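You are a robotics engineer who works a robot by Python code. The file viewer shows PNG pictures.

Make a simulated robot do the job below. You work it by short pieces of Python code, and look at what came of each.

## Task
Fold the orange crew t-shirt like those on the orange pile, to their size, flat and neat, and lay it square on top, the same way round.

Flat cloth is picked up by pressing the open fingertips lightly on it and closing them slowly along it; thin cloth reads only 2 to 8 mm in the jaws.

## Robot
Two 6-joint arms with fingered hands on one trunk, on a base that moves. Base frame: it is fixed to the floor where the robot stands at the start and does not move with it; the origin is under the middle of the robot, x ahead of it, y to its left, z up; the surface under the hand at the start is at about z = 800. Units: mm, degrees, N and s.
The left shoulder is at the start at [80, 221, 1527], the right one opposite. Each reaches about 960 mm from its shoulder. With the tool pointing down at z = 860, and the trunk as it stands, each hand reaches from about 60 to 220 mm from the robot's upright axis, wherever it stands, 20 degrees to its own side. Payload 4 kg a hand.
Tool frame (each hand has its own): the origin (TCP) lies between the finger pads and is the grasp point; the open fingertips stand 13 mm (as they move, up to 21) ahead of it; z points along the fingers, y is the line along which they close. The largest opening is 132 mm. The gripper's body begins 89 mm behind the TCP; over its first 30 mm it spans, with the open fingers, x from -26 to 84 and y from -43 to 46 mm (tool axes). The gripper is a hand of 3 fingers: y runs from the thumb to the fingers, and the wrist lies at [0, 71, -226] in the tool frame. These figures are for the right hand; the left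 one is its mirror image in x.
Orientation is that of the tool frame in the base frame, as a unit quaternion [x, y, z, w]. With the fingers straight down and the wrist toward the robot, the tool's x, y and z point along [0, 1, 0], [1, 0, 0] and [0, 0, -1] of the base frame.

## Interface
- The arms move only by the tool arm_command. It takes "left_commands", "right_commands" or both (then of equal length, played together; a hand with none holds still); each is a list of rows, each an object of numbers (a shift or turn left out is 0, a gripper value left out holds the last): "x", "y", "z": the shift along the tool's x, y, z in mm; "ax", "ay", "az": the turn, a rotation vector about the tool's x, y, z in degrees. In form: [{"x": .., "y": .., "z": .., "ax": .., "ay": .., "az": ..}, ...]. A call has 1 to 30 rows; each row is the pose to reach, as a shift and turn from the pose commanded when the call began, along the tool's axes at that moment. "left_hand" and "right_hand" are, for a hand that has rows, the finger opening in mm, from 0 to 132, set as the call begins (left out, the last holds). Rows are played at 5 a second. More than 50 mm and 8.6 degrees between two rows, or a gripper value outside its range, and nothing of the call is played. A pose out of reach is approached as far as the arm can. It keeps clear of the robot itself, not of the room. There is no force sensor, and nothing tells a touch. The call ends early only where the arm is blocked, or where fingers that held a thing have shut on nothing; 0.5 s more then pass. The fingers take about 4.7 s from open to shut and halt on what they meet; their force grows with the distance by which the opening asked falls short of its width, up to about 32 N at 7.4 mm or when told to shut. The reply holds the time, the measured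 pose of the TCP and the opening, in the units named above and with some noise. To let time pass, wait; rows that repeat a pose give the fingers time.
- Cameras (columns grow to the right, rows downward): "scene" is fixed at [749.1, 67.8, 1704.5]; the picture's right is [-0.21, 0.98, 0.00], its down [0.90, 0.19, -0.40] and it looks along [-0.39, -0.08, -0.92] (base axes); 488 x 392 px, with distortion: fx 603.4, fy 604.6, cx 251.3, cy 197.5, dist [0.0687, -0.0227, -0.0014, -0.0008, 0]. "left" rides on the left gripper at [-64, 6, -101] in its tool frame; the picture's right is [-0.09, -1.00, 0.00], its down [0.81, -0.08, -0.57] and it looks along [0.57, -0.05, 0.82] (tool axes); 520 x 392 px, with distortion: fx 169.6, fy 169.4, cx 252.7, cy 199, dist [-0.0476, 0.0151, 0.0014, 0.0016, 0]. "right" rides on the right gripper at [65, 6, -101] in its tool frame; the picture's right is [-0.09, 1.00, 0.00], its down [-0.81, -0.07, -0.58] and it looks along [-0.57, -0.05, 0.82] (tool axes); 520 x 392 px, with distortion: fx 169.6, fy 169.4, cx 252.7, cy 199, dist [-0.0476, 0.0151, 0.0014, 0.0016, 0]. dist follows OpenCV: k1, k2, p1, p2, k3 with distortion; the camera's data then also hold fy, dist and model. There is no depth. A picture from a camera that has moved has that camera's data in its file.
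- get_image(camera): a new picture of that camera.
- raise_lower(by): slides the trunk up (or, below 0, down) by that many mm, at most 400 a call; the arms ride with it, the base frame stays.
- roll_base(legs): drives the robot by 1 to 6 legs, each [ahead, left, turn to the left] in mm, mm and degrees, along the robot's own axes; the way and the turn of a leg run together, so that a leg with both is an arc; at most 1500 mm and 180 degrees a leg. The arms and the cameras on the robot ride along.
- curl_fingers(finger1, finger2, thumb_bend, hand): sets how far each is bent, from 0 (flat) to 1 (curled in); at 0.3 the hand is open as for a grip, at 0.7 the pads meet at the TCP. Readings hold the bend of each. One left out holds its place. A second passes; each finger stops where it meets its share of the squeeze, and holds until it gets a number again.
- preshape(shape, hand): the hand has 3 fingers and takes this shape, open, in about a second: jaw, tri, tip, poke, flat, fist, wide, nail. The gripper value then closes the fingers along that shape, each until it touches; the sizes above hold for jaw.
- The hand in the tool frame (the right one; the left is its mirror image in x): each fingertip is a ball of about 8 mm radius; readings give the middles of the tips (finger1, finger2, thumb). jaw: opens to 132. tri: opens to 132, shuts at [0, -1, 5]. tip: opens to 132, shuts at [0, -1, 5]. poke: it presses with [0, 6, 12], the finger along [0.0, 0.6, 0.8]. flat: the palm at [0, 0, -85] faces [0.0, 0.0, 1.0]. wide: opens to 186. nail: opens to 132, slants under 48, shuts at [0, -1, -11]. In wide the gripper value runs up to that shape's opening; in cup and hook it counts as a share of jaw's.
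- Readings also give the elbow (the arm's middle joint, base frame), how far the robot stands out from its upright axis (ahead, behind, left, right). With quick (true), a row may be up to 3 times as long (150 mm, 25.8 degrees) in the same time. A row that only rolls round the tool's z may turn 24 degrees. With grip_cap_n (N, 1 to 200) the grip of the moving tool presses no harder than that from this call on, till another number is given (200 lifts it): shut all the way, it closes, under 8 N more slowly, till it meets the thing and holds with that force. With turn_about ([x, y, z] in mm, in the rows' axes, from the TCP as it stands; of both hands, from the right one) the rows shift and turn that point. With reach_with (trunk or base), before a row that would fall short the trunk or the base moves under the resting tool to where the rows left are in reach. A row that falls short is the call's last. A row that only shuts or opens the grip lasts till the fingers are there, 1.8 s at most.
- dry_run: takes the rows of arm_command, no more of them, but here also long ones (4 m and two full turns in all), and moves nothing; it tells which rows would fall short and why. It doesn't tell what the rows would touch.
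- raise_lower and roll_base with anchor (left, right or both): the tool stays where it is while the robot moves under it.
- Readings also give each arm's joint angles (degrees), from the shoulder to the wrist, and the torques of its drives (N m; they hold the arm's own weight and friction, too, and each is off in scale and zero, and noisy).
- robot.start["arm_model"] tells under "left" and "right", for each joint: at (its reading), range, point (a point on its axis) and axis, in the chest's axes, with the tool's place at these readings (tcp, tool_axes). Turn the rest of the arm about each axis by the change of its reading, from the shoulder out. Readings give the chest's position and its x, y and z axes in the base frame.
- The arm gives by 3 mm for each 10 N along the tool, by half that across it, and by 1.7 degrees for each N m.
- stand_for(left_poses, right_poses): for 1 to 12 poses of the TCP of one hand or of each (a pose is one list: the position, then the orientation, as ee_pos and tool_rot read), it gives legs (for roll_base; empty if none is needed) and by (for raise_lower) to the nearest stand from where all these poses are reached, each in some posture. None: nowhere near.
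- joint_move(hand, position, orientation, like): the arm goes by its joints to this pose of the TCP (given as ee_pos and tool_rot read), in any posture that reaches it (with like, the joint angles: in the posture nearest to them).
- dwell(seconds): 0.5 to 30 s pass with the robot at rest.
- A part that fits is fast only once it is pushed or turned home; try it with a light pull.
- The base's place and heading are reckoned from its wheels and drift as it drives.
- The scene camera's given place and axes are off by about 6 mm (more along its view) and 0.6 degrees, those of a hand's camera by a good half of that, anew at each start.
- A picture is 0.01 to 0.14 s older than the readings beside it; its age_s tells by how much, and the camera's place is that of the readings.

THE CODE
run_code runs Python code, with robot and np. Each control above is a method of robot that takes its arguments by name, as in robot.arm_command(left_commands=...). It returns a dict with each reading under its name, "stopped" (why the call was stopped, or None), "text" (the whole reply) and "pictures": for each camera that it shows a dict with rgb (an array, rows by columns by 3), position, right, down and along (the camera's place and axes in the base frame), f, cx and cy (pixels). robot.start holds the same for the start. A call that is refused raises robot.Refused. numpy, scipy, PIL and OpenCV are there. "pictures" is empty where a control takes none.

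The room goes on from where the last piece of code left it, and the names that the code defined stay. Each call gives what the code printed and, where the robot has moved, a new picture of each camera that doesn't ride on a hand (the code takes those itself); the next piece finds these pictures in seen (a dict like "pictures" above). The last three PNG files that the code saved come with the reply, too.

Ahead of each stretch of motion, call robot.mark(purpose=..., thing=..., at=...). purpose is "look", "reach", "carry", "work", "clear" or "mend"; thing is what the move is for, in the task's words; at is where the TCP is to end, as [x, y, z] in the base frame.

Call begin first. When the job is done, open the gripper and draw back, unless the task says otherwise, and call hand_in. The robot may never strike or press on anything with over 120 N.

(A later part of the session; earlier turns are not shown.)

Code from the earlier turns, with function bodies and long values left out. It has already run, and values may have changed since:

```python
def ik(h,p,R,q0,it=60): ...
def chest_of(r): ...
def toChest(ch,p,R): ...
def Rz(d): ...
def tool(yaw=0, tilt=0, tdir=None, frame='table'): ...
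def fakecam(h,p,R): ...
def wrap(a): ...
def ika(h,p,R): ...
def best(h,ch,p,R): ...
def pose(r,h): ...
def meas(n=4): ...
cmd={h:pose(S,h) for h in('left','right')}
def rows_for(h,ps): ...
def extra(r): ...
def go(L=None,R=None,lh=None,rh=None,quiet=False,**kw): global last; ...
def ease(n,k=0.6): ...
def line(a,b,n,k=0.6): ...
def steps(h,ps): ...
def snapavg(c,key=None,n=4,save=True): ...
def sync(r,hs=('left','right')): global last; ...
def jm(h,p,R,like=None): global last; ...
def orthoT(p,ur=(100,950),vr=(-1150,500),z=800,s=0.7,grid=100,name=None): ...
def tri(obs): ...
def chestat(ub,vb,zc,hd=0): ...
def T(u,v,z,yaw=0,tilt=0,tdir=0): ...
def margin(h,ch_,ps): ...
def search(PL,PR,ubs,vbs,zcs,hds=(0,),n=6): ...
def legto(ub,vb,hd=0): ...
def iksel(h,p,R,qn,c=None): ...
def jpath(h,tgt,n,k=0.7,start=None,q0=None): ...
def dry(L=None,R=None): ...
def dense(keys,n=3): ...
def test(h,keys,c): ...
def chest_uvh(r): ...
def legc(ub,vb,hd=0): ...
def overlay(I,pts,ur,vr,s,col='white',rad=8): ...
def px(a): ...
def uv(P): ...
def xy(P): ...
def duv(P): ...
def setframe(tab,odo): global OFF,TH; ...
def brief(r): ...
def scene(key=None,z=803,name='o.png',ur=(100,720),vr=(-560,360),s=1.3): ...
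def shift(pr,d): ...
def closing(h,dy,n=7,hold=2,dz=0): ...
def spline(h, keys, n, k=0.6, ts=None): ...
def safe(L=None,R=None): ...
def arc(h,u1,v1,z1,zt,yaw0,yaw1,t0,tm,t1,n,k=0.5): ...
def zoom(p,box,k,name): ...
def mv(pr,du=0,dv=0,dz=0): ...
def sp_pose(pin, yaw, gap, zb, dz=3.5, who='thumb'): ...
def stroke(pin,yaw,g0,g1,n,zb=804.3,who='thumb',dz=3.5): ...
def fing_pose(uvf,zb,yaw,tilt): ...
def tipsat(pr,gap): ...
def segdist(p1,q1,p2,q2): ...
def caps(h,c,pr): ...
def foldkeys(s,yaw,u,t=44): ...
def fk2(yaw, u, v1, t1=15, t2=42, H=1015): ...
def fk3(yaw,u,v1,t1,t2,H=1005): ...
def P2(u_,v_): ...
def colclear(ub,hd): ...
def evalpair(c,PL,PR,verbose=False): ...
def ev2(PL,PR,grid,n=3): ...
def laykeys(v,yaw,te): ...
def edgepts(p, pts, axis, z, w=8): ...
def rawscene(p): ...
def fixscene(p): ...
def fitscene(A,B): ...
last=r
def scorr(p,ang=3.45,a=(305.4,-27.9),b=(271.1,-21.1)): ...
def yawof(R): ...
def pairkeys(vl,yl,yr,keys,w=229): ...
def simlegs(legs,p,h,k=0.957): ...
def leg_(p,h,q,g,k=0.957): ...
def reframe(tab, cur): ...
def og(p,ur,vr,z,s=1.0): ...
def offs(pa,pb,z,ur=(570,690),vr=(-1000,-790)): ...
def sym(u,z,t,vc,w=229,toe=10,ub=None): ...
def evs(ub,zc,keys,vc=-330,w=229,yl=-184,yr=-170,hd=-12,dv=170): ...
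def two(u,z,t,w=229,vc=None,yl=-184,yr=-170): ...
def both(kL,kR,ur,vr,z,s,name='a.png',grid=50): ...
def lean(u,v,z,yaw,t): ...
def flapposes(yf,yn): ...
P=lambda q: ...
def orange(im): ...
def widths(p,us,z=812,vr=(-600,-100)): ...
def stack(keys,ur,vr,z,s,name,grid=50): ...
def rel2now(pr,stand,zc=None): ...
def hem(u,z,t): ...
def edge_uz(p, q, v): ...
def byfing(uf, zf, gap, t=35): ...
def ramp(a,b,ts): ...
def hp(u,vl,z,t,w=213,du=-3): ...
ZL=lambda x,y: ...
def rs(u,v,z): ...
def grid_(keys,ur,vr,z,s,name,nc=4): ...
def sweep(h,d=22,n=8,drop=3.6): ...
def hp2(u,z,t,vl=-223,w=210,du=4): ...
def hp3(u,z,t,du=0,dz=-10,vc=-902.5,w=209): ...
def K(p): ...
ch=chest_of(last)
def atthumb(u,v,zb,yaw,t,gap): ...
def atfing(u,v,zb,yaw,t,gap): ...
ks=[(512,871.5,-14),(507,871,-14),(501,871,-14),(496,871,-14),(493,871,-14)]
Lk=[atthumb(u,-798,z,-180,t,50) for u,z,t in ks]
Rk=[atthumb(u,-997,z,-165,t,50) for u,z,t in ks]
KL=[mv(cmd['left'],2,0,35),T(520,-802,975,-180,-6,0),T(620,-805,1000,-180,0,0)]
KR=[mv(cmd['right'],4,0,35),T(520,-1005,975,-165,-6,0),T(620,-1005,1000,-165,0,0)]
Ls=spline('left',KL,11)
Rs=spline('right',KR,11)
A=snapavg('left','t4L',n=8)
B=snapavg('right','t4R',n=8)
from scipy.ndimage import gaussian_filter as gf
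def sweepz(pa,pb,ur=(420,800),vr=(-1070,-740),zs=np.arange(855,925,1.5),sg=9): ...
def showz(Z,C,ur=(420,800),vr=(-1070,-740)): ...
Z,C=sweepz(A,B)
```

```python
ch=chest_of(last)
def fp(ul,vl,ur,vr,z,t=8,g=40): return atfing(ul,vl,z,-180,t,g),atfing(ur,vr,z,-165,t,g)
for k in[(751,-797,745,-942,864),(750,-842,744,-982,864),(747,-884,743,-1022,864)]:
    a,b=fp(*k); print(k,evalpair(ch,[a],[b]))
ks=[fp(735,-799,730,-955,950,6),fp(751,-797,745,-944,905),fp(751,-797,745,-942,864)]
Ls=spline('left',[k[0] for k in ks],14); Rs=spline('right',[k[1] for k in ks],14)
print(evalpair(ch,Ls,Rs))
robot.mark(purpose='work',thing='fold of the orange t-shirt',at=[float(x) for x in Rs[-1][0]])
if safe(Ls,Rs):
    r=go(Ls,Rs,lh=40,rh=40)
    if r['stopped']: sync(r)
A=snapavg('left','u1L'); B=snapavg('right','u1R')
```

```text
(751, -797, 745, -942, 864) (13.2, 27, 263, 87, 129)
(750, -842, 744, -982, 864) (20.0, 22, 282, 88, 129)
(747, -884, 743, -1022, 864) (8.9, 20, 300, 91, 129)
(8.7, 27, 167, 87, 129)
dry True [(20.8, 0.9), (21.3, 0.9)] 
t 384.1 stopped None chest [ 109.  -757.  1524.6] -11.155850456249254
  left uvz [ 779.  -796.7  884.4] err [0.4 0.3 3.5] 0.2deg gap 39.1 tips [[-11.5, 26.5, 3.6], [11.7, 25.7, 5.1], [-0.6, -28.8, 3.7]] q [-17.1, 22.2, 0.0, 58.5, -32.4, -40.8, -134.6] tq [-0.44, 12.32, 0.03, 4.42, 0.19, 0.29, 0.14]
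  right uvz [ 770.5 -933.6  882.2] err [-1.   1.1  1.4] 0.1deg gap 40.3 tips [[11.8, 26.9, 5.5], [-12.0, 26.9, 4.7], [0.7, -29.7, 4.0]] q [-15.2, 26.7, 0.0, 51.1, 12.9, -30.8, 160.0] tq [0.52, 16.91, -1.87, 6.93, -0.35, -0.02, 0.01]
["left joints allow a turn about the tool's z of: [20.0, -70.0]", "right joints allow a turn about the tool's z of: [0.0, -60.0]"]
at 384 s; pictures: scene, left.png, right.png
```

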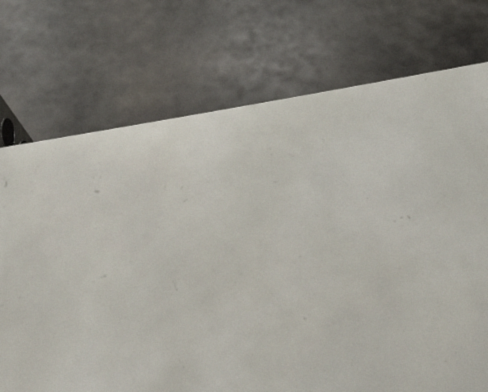

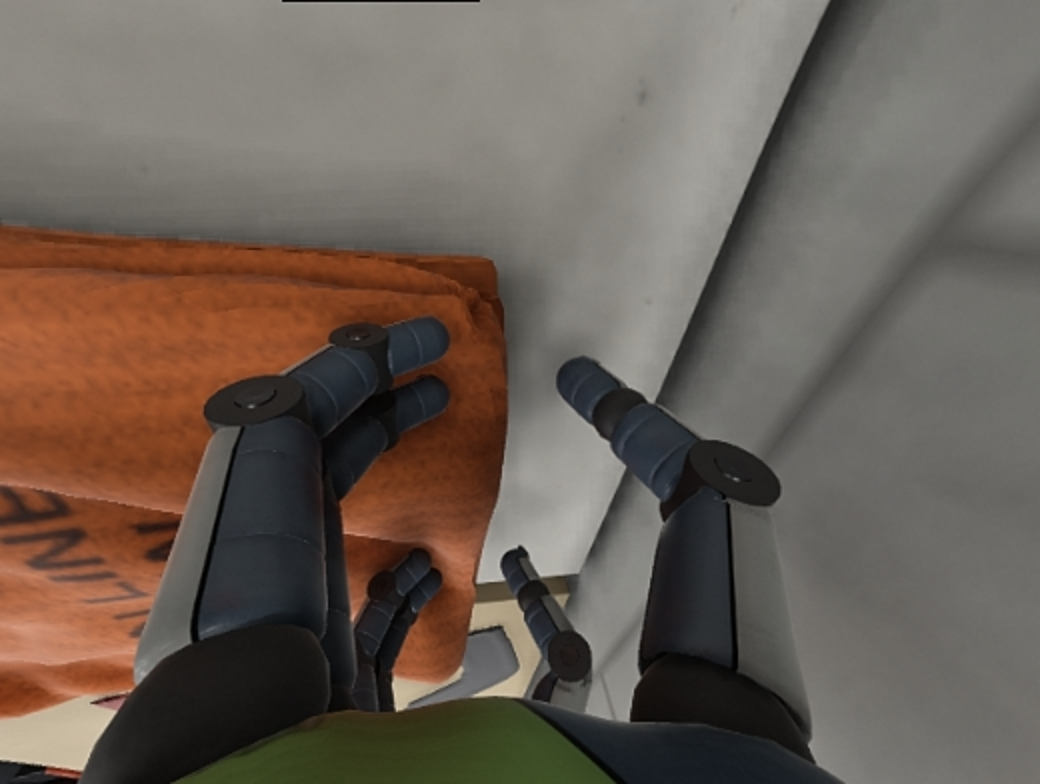

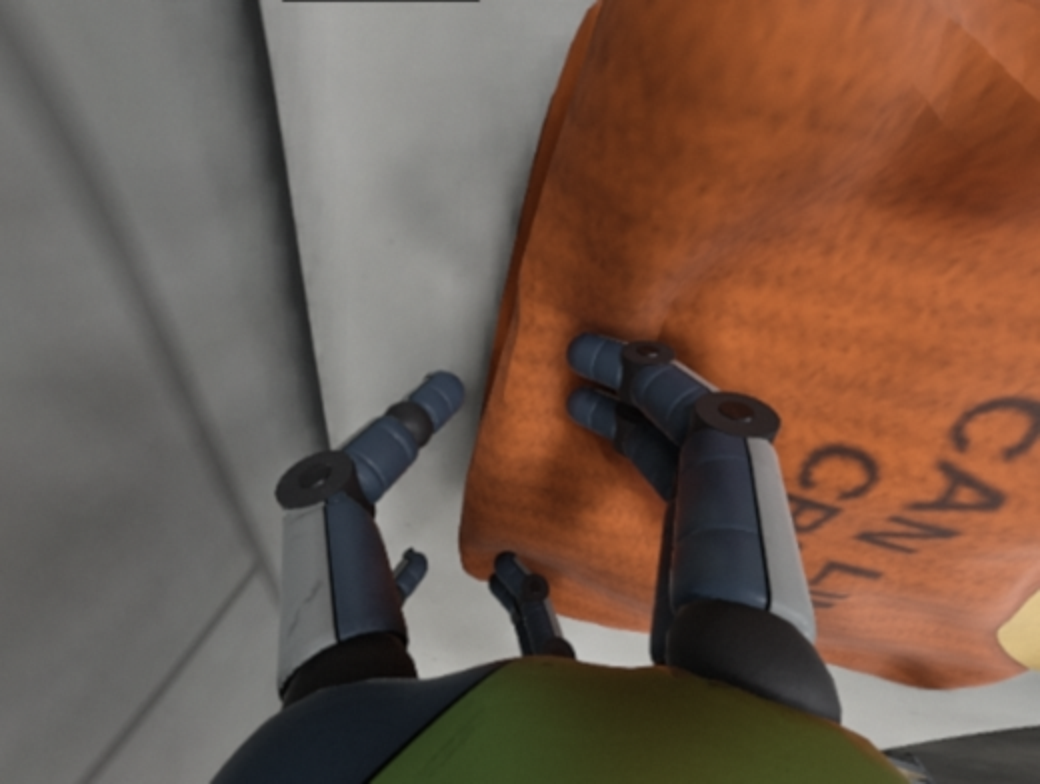

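```python
ks=[fp(751,-798,745,-943,900),fp(751,-825,745,-975,925)]
Ls=spline('left',[k[0] for k in ks],6); Rs=spline('right',[k[1] for k in ks],6)
robot.mark(purpose='work',thing='fold of the orange t-shirt',at=[float(x) for x in Rs[-1][0]])
if safe(Ls,Rs):
    r=go(Ls,Rs)
    if r['stopped']: sync(r)
A=snapavg('left','u2L',n=6); B=snapavg('right','u2R',n=6)
both('u2L','u2R',(560,860),(-1100,-720),885,1.8,name='a.png')
```

```text
dry True [(14.4, 0.0), (15.6, 0.0)] 
t 385.9 stopped None chest [ 111.  -758.  1524.4] -11.155850456249254
  left uvz [ 778.9 -824.5  941.8] err [ 0.4  0.5 -0.1] 0.2deg gap 39.1 tips [[-11.1, 28.1, 5.9], [11.8, 27.2, 4.8], [-0.6, -28.8, 3.7]] q [-19.8, 22.4, 0.0, 68.1, -29.7, -50.6, -138.2] tq [-0.34, 16.19, 0.15, 7.72, -0.28, 0.46, 0.14]
  right uvz [ 771.7 -966.9  942. ] err [0.1 0.7 0.2] 0.2deg gap 40.3 tips [[12.3, 28.1, 5.1], [-12.3, 28.0, 4.7], [0.7, -29.7, 4.0]] q [-11.6, 23.6, 0.0, 66.4, 13.6, -43.4, 158.8] tq [0.63, 17.64, -1.68, 8.28, -0.33, 0.05, 0.01]
["left joints allow a turn about the tool's z of: [20.0, -90.0]", "right joints allow a turn about the tool's z of: [0.0, -100.0]"]
at 386 s; pictures: scene, left.png, right.png, a.png
```

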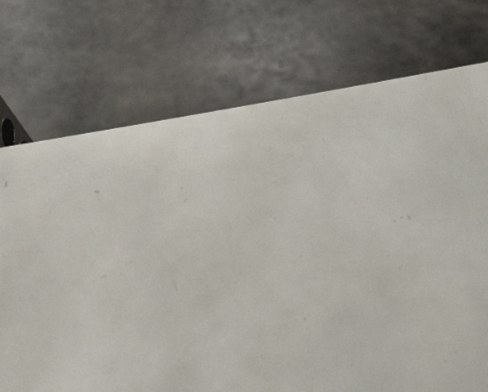

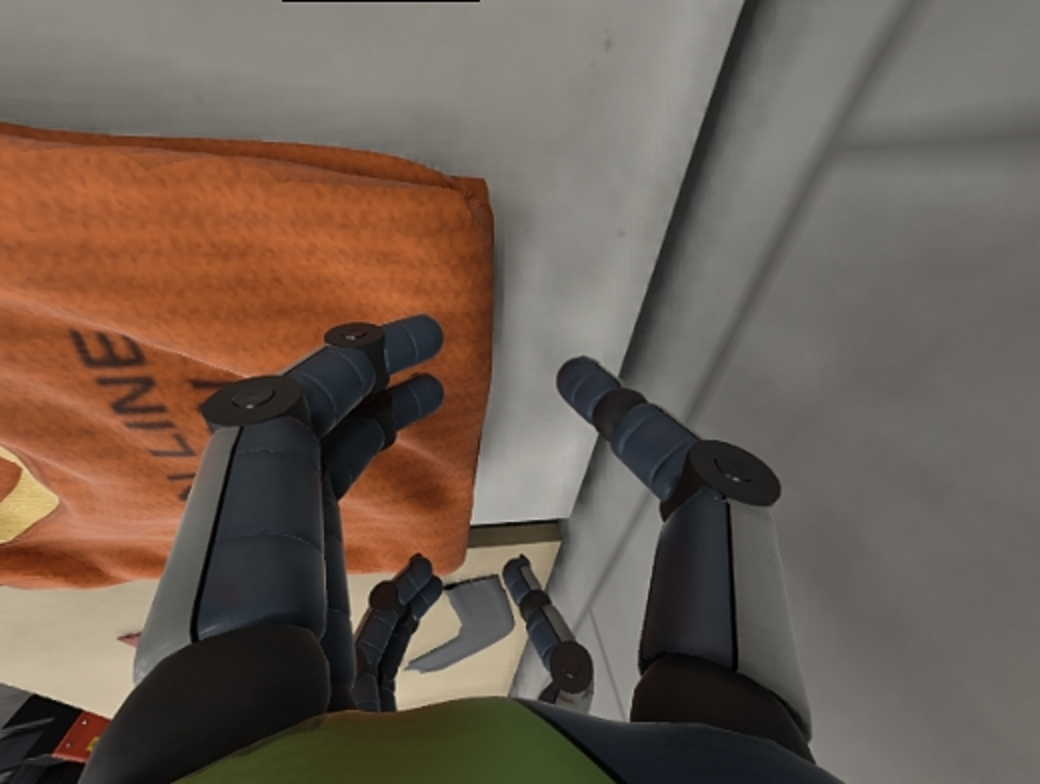

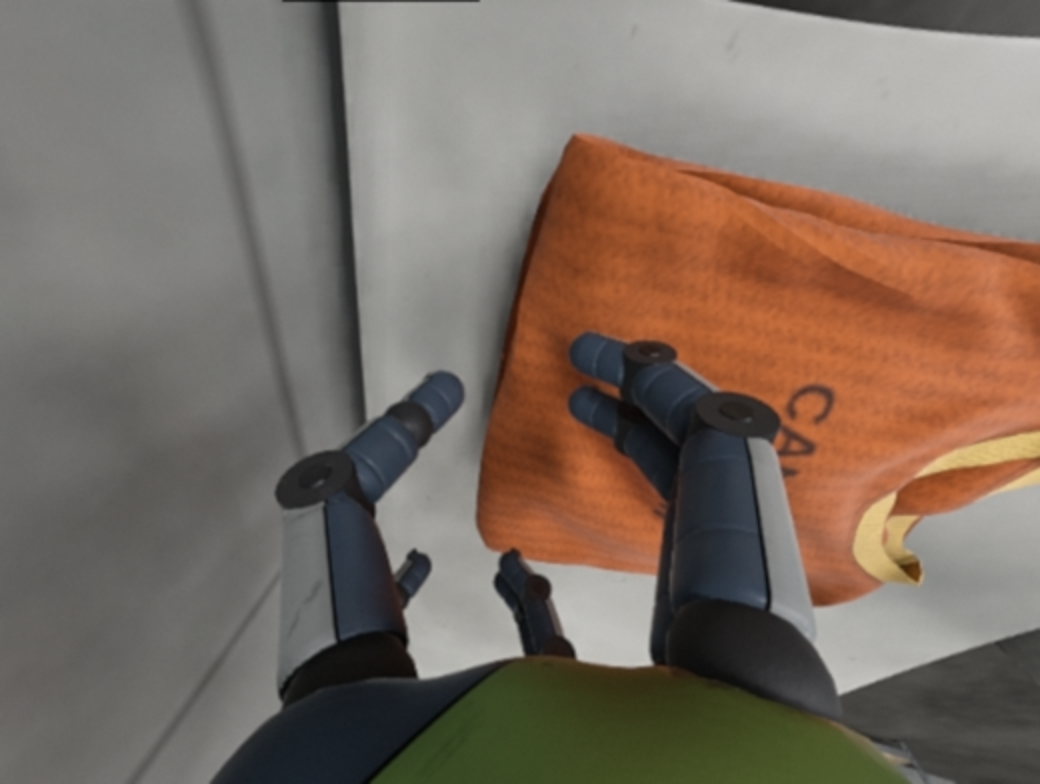

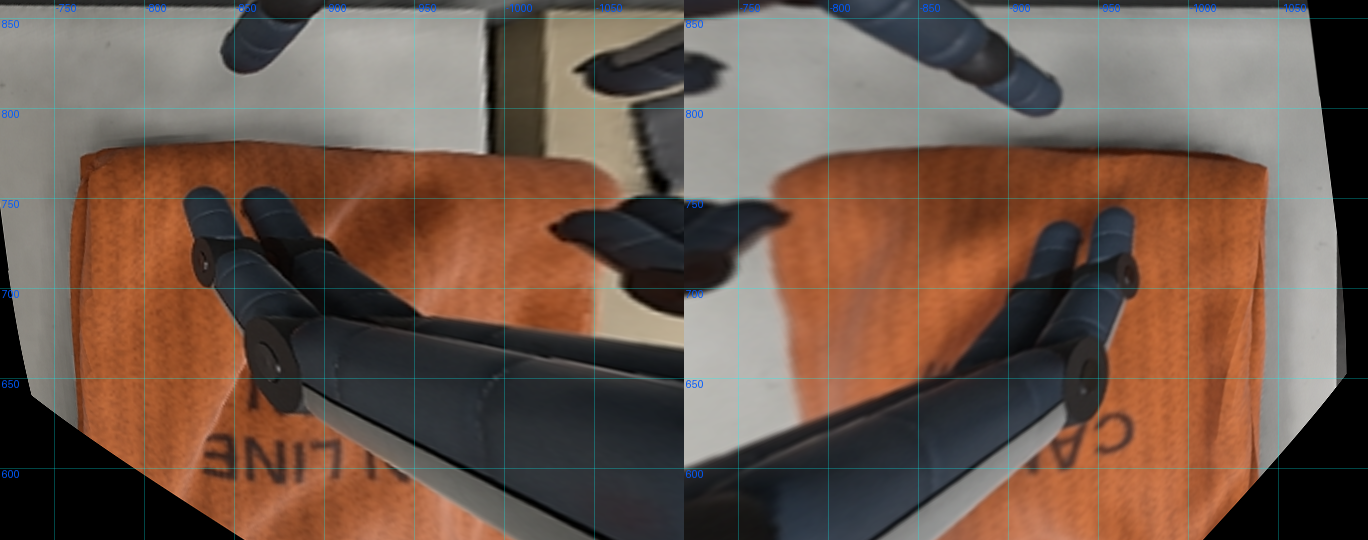

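```python
ks=[fp(752,-866,746,-1013,905),fp(752,-868,746,-1015,865)]
Ls=spline('left',[k[0] for k in ks],8); Rs=spline('right',[k[1] for k in ks],8)
print(evalpair(ch,Ls,Rs))
robot.mark(purpose='work',thing='fold of the orange t-shirt',at=[float(x) for x in Rs[-1][0]])
if safe(Ls,Rs):
    r=go(Ls,Rs)
    if r['stopped']: sync(r)
for k in[(640,-835,640,-975,870),(600,-835,600,-975,870),(560,-840,560,-975,870)]:
    a,b=T(k[0],k[1],k[4]+13,-180,0,0),T(k[2],k[3],k[4]+13,-165,0,0); print(k,evalpair(ch,[a],[b]))
```

```text
(12.1, 29, 264, 86, 130)
dry True [(13.6, 0.0), (13.0, 0.0)] 
t 388.0 stopped None chest [ 109.5 -757.5 1524.6] -11.155850456249254
  left uvz [ 779.4 -868.3  883.5] err [-0.2 -0.3  1.6] 0.2deg gap 39.1 tips [[-11.8, 26.8, 4.4], [11.8, 27.2, 4.8], [-0.6, -28.8, 3.7]] q [-23.7, 30.7, 0.0, 44.5, -41.0, -40.3, -121.5] tq [-0.27, 16.07, 0.06, 6.11, -0.23, 0.37, 0.17]
  right uvz [  773.1 -1007.4   885. ] err [0.5 0.2 3.2] 0.2deg gap 40.3 tips [[12.3, 28.1, 5.1], [-11.9, 26.8, 5.2], [0.7, -29.7, 4.0]] q [-7.2, 26.9, 0.0, 51.3, 22.8, -33.5, 146.4] tq [0.57, 15.92, -1.82, 6.33, -0.31, -0.06, 0.01]
["left joints allow a turn about the tool's z of: [20.0, -30.0]", "right joints allow a turn about the tool's z of: [10.0, -60.0]"]
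(640, -835, 640, -975, 870) (12.8, 29, 181, 215, 132)
(600, -835, 600, -975, 870) (12.5, 29, 155, 255, 132)
(560, -840, 560, -975, 870) (12.4, 25, 123, 295, 132)
at 388 s; pictures: scene
```

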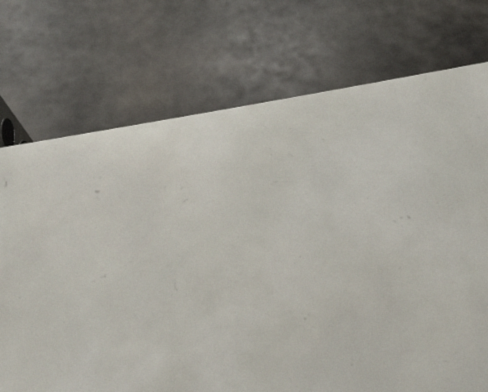

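```python
KL=[mv(cmd['left'],-2,2,40),T(735,-845,965,-180,4,0),T(660,-820,985,-180,0,0)]
KR=[mv(cmd['right'],-2,0,40),T(730,-1000,965,-165,4,0),T(660,-990,985,-165,0,0)]
Ls=spline('left',KL,10); Rs=spline('right',KR,10)
print(evalpair(ch,Ls,Rs))
robot.mark(purpose='reach',thing='sleeve ridges of the folded orange t-shirt',at=[float(x) for x in Rs[-1][0]])
if safe(Ls,Rs):
    r=go(Ls,Rs,lh=100,rh=100)
    if r['stopped']: sync(r)
A=snapavg('left','u3L',n=8); B=snapavg('right','u3R',n=8)
both('u3L','u3R',(380,860),(-1120,-680),885,1.6,name='a.png')
Z,C=sweepz(A,B,zs=np.arange(868,920,1.5)); showz(Z,C)
```

```text
(10.7, 29, 189, 86, 143)
dry True [(24.6, 1.4), (22.7, 1.4)] 
t 390.6 stopped None chest [ 110.3 -757.7 1524.4] -11.155850456249254
  left uvz [ 660.  -819.   983.7] err [-0.   1.  -1.3] 0.3deg gap 100.7 tips [[-12.0, 58.1, 4.8], [12.3, 57.5, 5.9], [-0.1, -59.5, 4.0]] q [-25.1, 10.1, 0.0, 94.3, -23.7, -71.6, -142.8] tq [0.27, 12.91, 0.01, 7.59, -0.16, 0.34, 0.02]
  right uvz [ 660.4 -989.4  984.9] err [ 0.4  0.6 -0.1] 0.2deg gap 100.3 tips [[12.4, 58.4, 4.2], [-11.9, 57.4, 4.8], [0.3, -59.3, 4.2]] q [-8.9, 10.6, 0.0, 93.9, 11.9, -66.0, 161.5] tq [0.15, 12.71, -1.7, 8.35, -0.45, -0.04, 0.11]
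["left joints allow a turn about the tool's z of: [20.0, -80.0]", "right joints allow a turn about the tool's z of: [0.0, -100.0]"]
      -780  -800  -820  -840  -860  -880  -900  -920  -940  -960  -980 -1000 -1020 -1040
770     .     .     .     .     .     .     .     .   908   898     .     .     .     .
750     .     .     .     .     .     .     .     .   872   899     .     .     .     .
730     .     .     .   910     .     .   874   878     .   884     .   880     .     .
710     .     .     .     .   883   880   881   881     .     .     .     .     .     .
690     .     .     .     .     .   884   884     .     .   887     .     .   898     .
670     .     .     .     .     .     .     .   898     .     .     .   886   898   898
650     .   904     .   889     .     .   898   898   880     .     .     .     .     .
630     .     .     .     .     .   899   898   899     .   889   889     .   902     .
610     .   893     .     .     .   898   898   901     .   887   889     .   886     .
590     .   907     .     .     .     .     .   901     .     .   887     .   886   886
570     .     .     .     .     .     .     .     .     .     .     .     .   886   886
550     .     .     .     .     .     .     .     .     .     .     .   919   887   887
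530   868     .     .     .     .     .     .     .     .     .     .     .   887     .
510   868     .     .     .     .     .     .     .     .     .     .     .     .     .
490     .   880     .     .     .     .     .     .     .     .     .     .   919     .
470     .     .     .     .     .     .     .     .     .     .     .     .   913     .
450     .     .     .     .     .     .     .     .     .     .     .     .     .     .
at 391 s; pictures: scene, left.png, right.png, a.png
```

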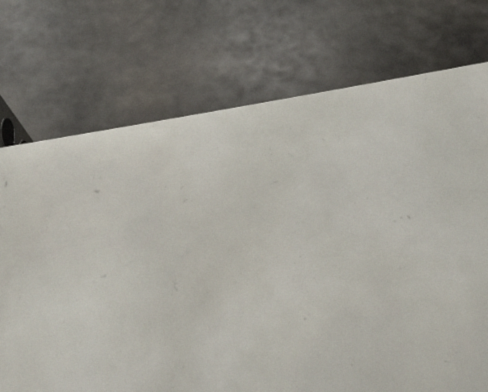

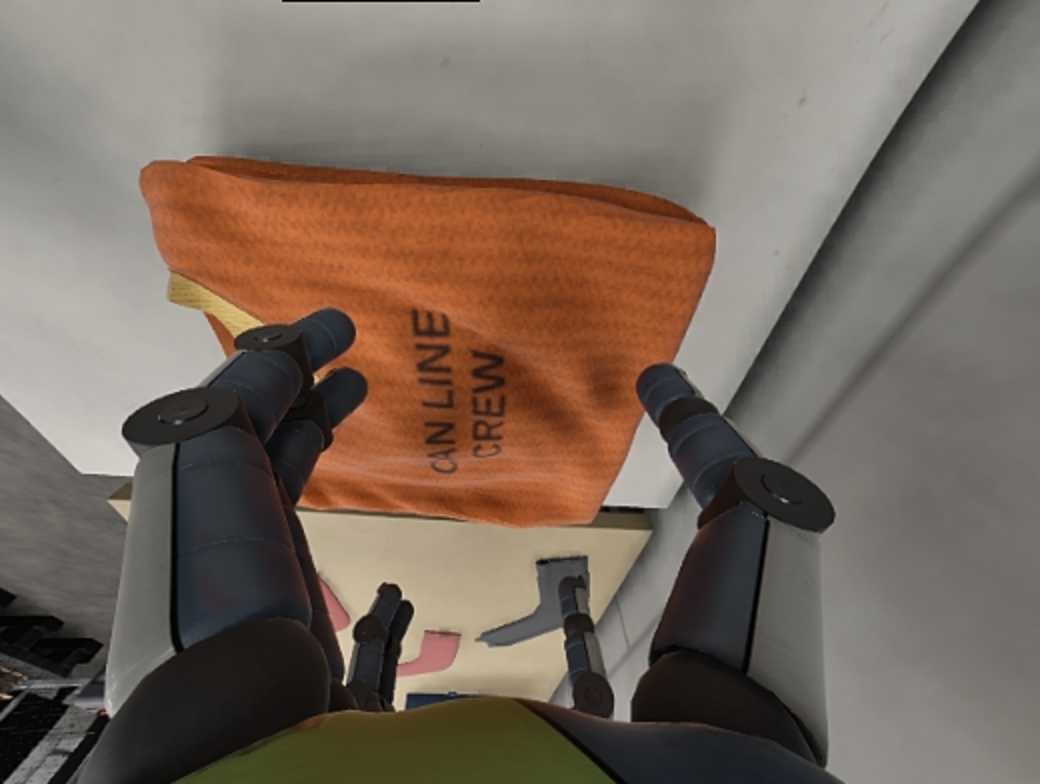

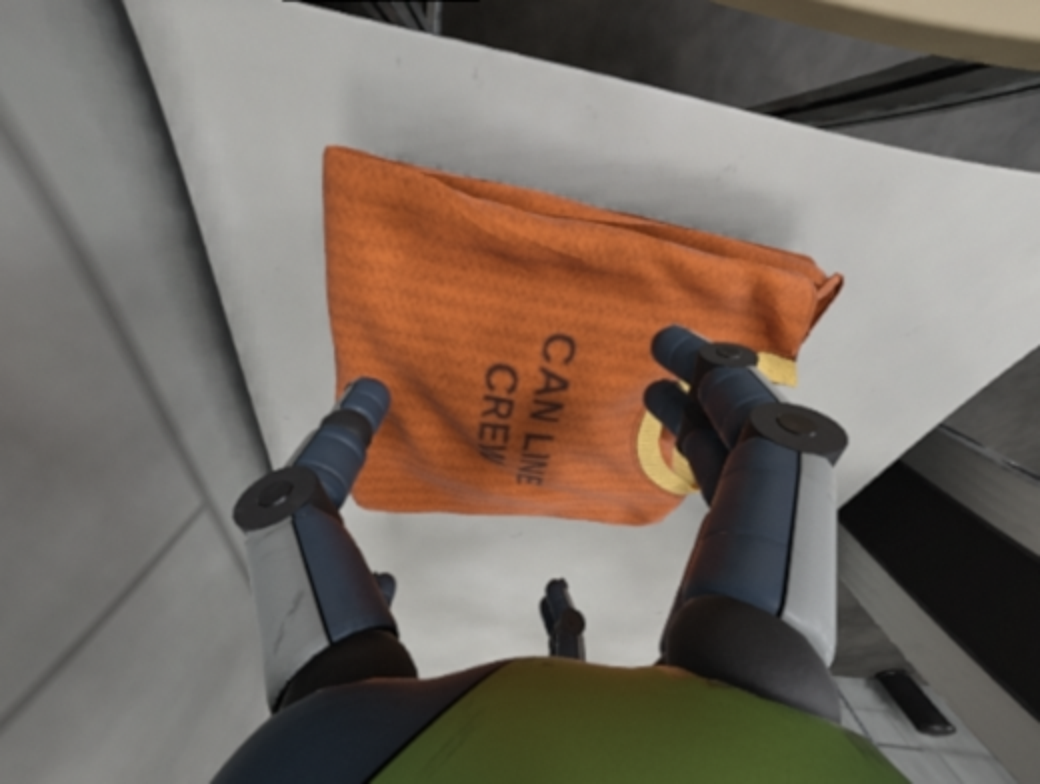

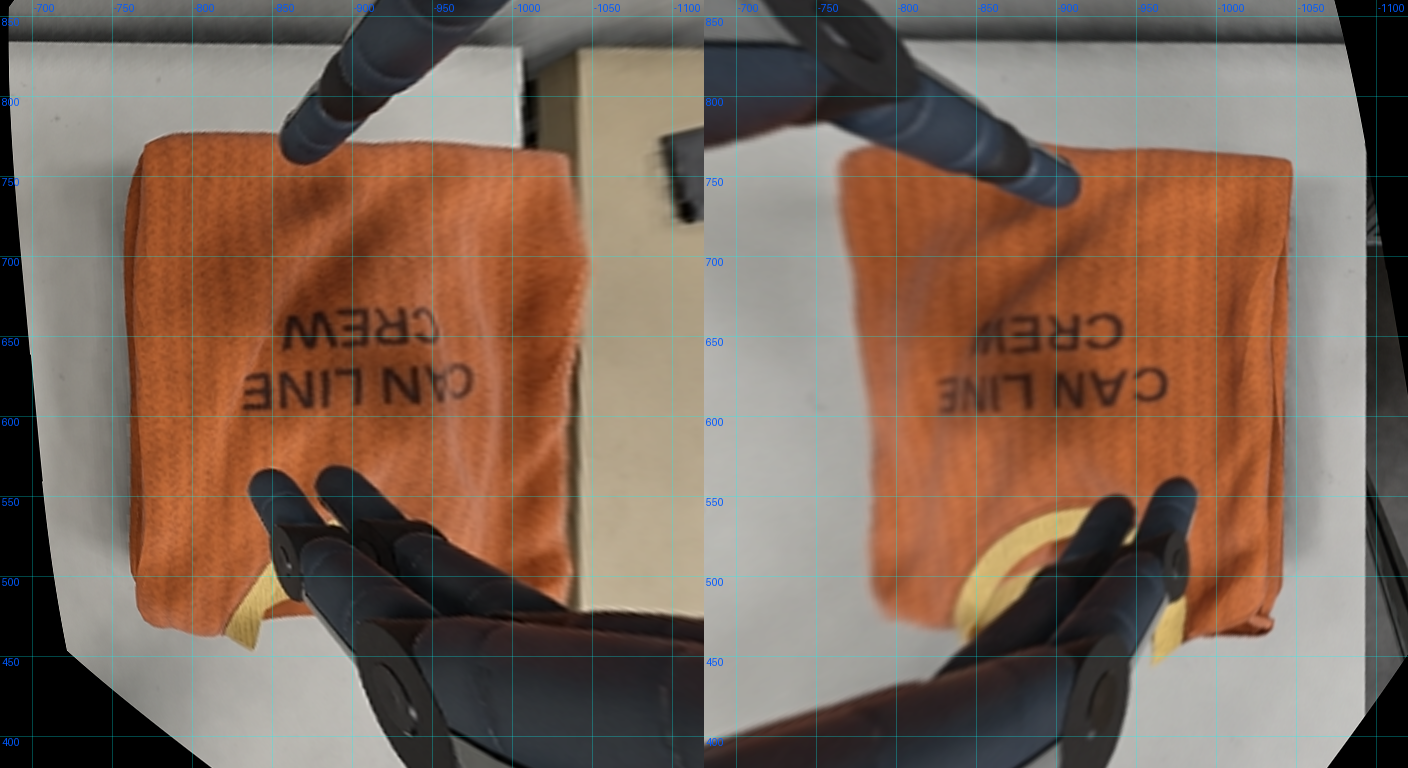

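```python
ch=chest_of(last)
a1=T(630,-868,883,-180,0,0); b1=atfing(466,-1015,866,-165,3,30)
a2=T(625,-920,883,-180,0,0); b2=mv(b1,0,-25,60)
print(evalpair(ch,[a1],[b1]),evalpair(ch,[a2],[b2]),evalpair(ch,[a2],[b1]),evalpair(ch,[T(540,-897,883,-180,0,0)],[b2]),evalpair(ch,[T(520,-897,883,-180,0,0)],[mv(b1,0,-45,70)]))
print(np.round(tipsat(a1,62)).tolist(),np.round(tipsat(b1,30)).tolist())
Ls=spline('left',[mv(a1,3,6,50),mv(a1,0,0,25),a1],14); Rs=spline('right',[mv(b1,45,5,70),mv(b1,10,0,30),b1],14)
print(evalpair(ch,Ls,Rs),safe(Ls,Rs))
```

```text
(23.6, 87, 69, 225, 129) (25.1, 39, 64, 230, 132) (23.6, 48, 69, 230, 129) (25.1, 34, 64, 315, 132) (28.4, 52, 65, 335, 132)
[[591.0, -880.0, 878.0], [591.0, -856.0, 878.0], [670.0, -868.0, 879.0]] [[469.0, -1027.0, 874.0], [463.0, -1003.0, 874.0], [512.0, -1003.0, 877.0]]
dry True [(11.0, 0.0), (20.3, 0.4)] 
(10.8, 48, 69, 198, 129) True
at 391 s; pictures: scene
```

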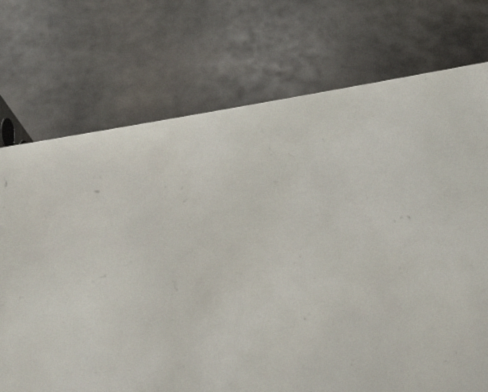

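```python
b1=atfing(468,-1015,866,-165,3,40)
Rs=spline('right',[mv(b1,45,5,70),mv(b1,10,0,30),b1],14)
robot.mark(purpose='work',thing='folded orange t-shirt, pressing it flat',at=[float(x) for x in a1[0]])
r=go(Ls,Rs,lh=62,rh=40)
if r['stopped']: sync(r)
A=snapavg('left','u4L'); B=snapavg('right','u4R')
```

```text
t 394.0 stopped None chest [ 108.4 -757.6 1524.5] -11.161361892520778
  left uvz [ 630.  -867.4  883.9] err [-0.   0.6  0.9] 0.1deg gap 61.6 tips [[-12.0, 38.7, 5.3], [12.1, 39.4, 5.3], [0.2, -39.8, 3.5]] q [-32.2, 11.7, 0.0, 75.4, -30.8, -59.5, -127.2] tq [-1.1, 11.72, 0.35, 6.26, -0.32, 0.39, 0.14]
  right uvz [  495.8 -1007.2   882. ] err [0.6 0.4 1.6] 0.3deg gap 38.8 tips [[12.4, 28.1, 4.7], [-12.3, 26.7, 5.0], [0.6, -28.9, 4.0]] q [-3.8, -15.9, 0.0, 104.0, 19.2, -48.7, 149.6] tq [0.0, 3.01, -1.98, 6.31, -0.25, -0.34, 0.16]
["left joints allow a turn about the tool's z of: [30.0, -310.0]", "right joints allow a turn about the tool's z of: [10.0, -110.0]"]
at 394 s; pictures: scene, left.png, right.png
```

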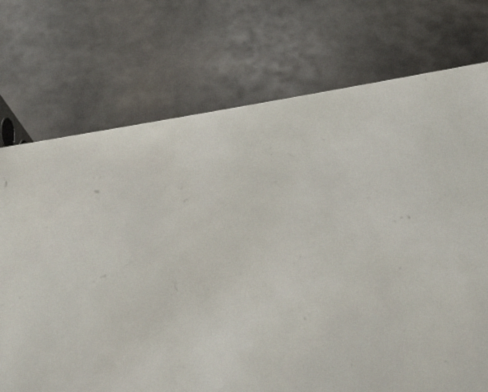

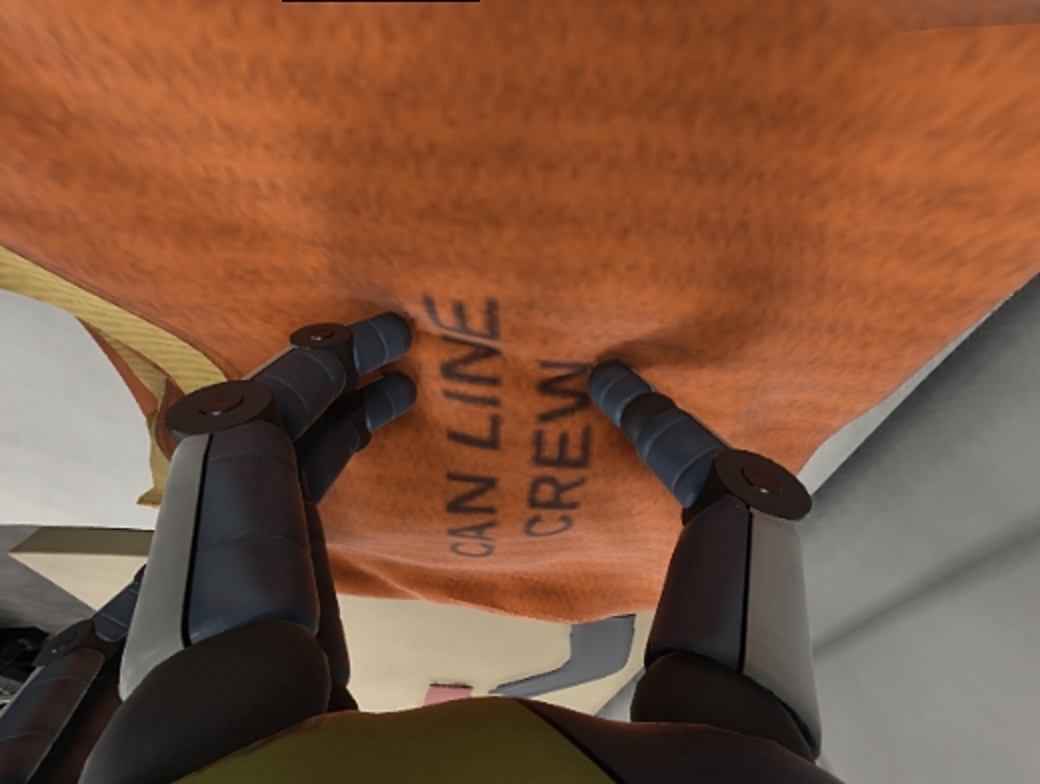

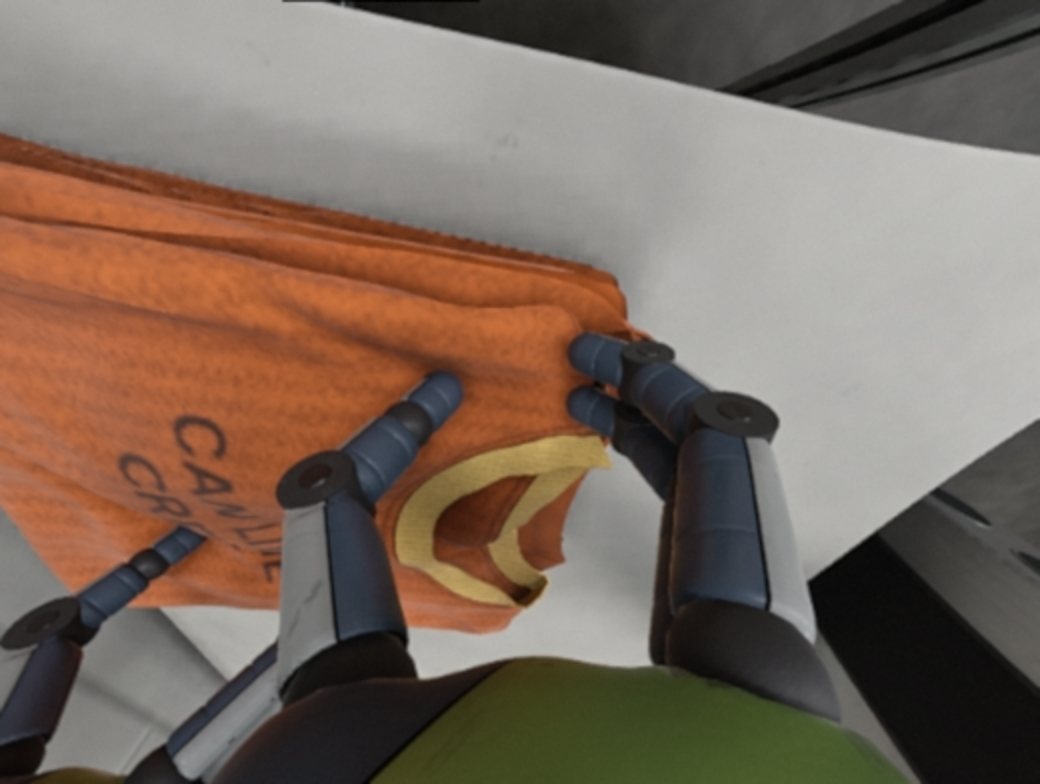

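```python
a2=T(622,-924,882,-180,0,0)
Ls=spline('left',[mv(cmd['left'],0,-3,32),mv(a2,4,26,46),mv(a2,0,3,32),a2],11)
print(evalpair(ch,Ls,[cmd['right']]*11))
robot.mark(purpose='work',thing='folded orange t-shirt, pressing it flat',at=[float(x) for x in a2[0]])
if safe(Ls,None):
    r=go(Ls,None)
    if r['stopped']: sync(r)
A=snapavg('left','u5L'); B=snapavg('right','u5R')
orthoT(B,(410,640),(-1060,-760),880,3.0,50,'a.png')
```

```text
(22.9, 38, 73, 225, 129)
dry True [(16.1, 0.0)] 
t 396.8 stopped None chest [ 108.3 -757.8 1524.4] -11.161361892520778
  left uvz [ 622.3 -924.4  882.7] err [ 0.3 -0.4  0.7] 0.3deg gap 61.6 tips [[-12.0, 38.7, 5.3], [12.1, 39.4, 5.3], [0.2, -39.8, 3.5]] q [-37.7, 18.0, 0.0, 66.5, -34.0, -60.1, -120.3] tq [-0.13, 12.77, 0.28, 5.88, -0.02, 0.35, 0.12]
  right uvz [  495.2 -1007.1   881.3] err [0.  0.5 0.9] 0.2deg gap 35.0 tips [[11.7, 22.6, 4.0], [-12.2, 23.0, 4.5], [-0.2, -24.1, 2.1]] q [-3.8, -16.0, 0.0, 104.0, 19.2, -48.7, 149.6] tq [0.28, 3.53, -2.01, 7.14, -0.25, 0.0, 0.03]
["left joints allow a turn about the tool's z of: [30.0, -90.0]"]
at 397 s; pictures: scene, left.png, right.png, a.png
```

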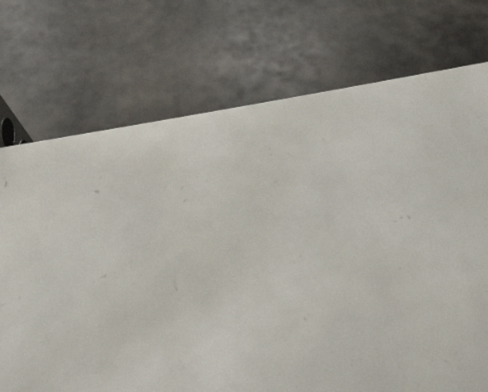

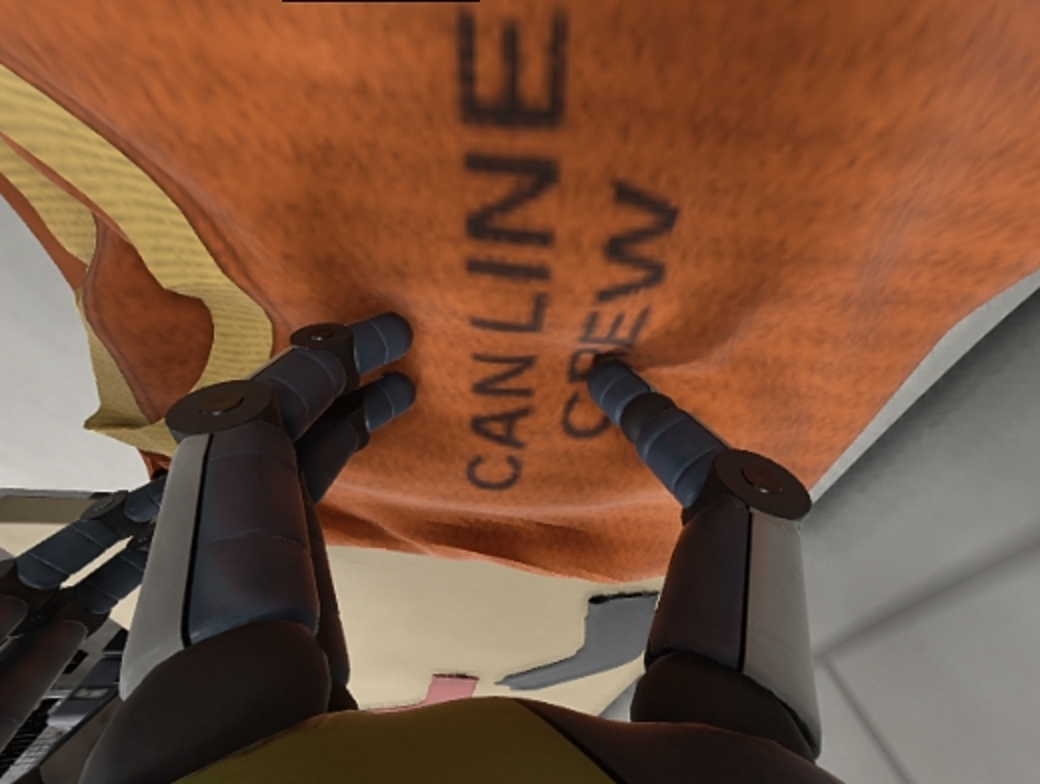

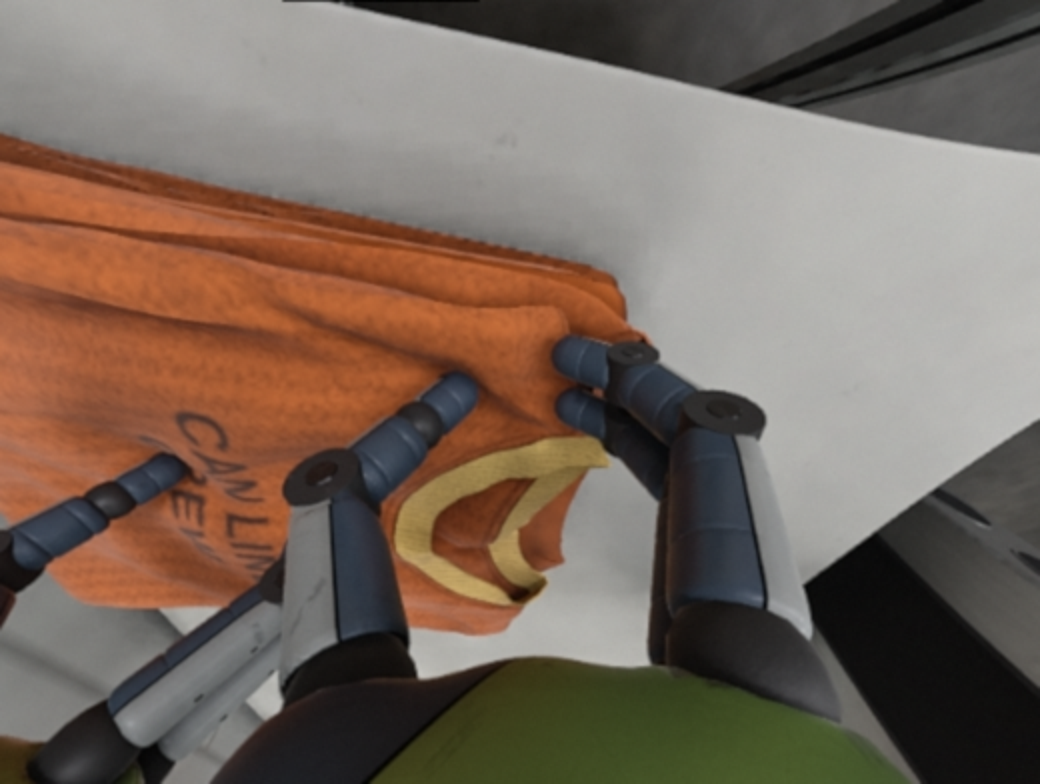

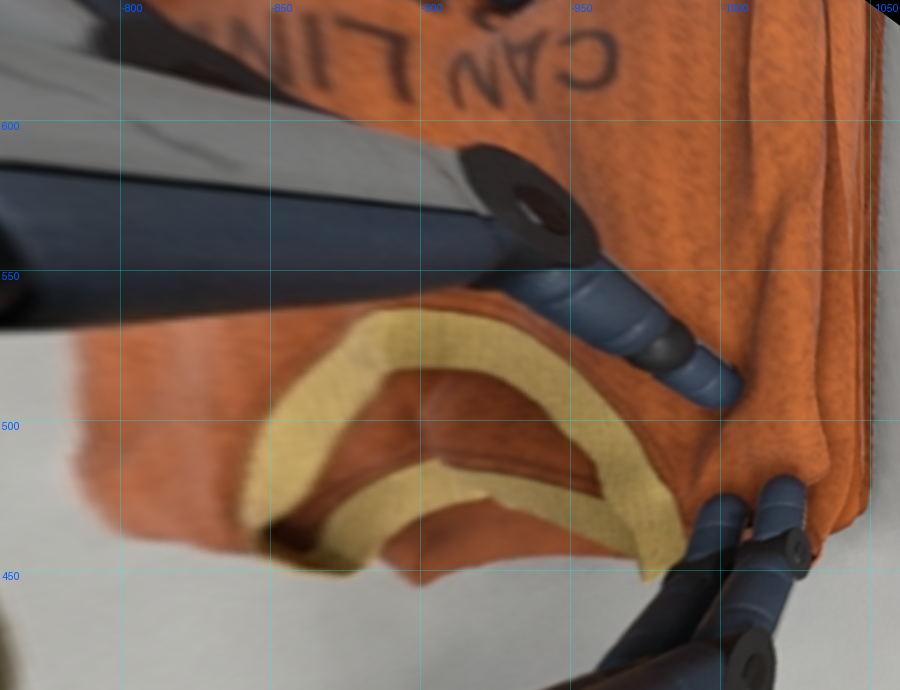

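```python
f0=atfing(499,-910,865,-180,20,62)
KL=[mv(cmd['left'],-2,0,34),T(580,-916,935,-180,10,0),mv(f0,2,0,34),f0]
Ls=spline('left',KL,12)
Ls+=[mv(f0,-d,0,0) for d in(4,10,17,22,24)]
KR=[mv(cmd['right'],0,-1,35),T(505,-1040,965,-165,6,0)]
Rs=spline('right',KR,9); Rs+=[Rs[-1]]*8
print(evalpair(ch,Ls,Rs))
robot.mark(purpose='work',thing='collar of the folded orange t-shirt',at=[float(x) for x in Ls[-1][0]])
if safe(Ls,Rs) and evalpair(ch,Ls,Rs)[1]>20:
    r=go(Ls,Rs,rh=70)
    if r['stopped']: sync(r)
A=snapavg('left','u6L'); B=snapavg('right','u6R')
both('u6L','u6R',(400,660),(-1080,-730),878,2.0,name='a.png')
```

```text
(20.7, 9, 67, 233, 134)
dry True [(16.5, 3.0), (12.8, 0.6)]
at 397 s; pictures: scene, left.png, right.png, a.png
```

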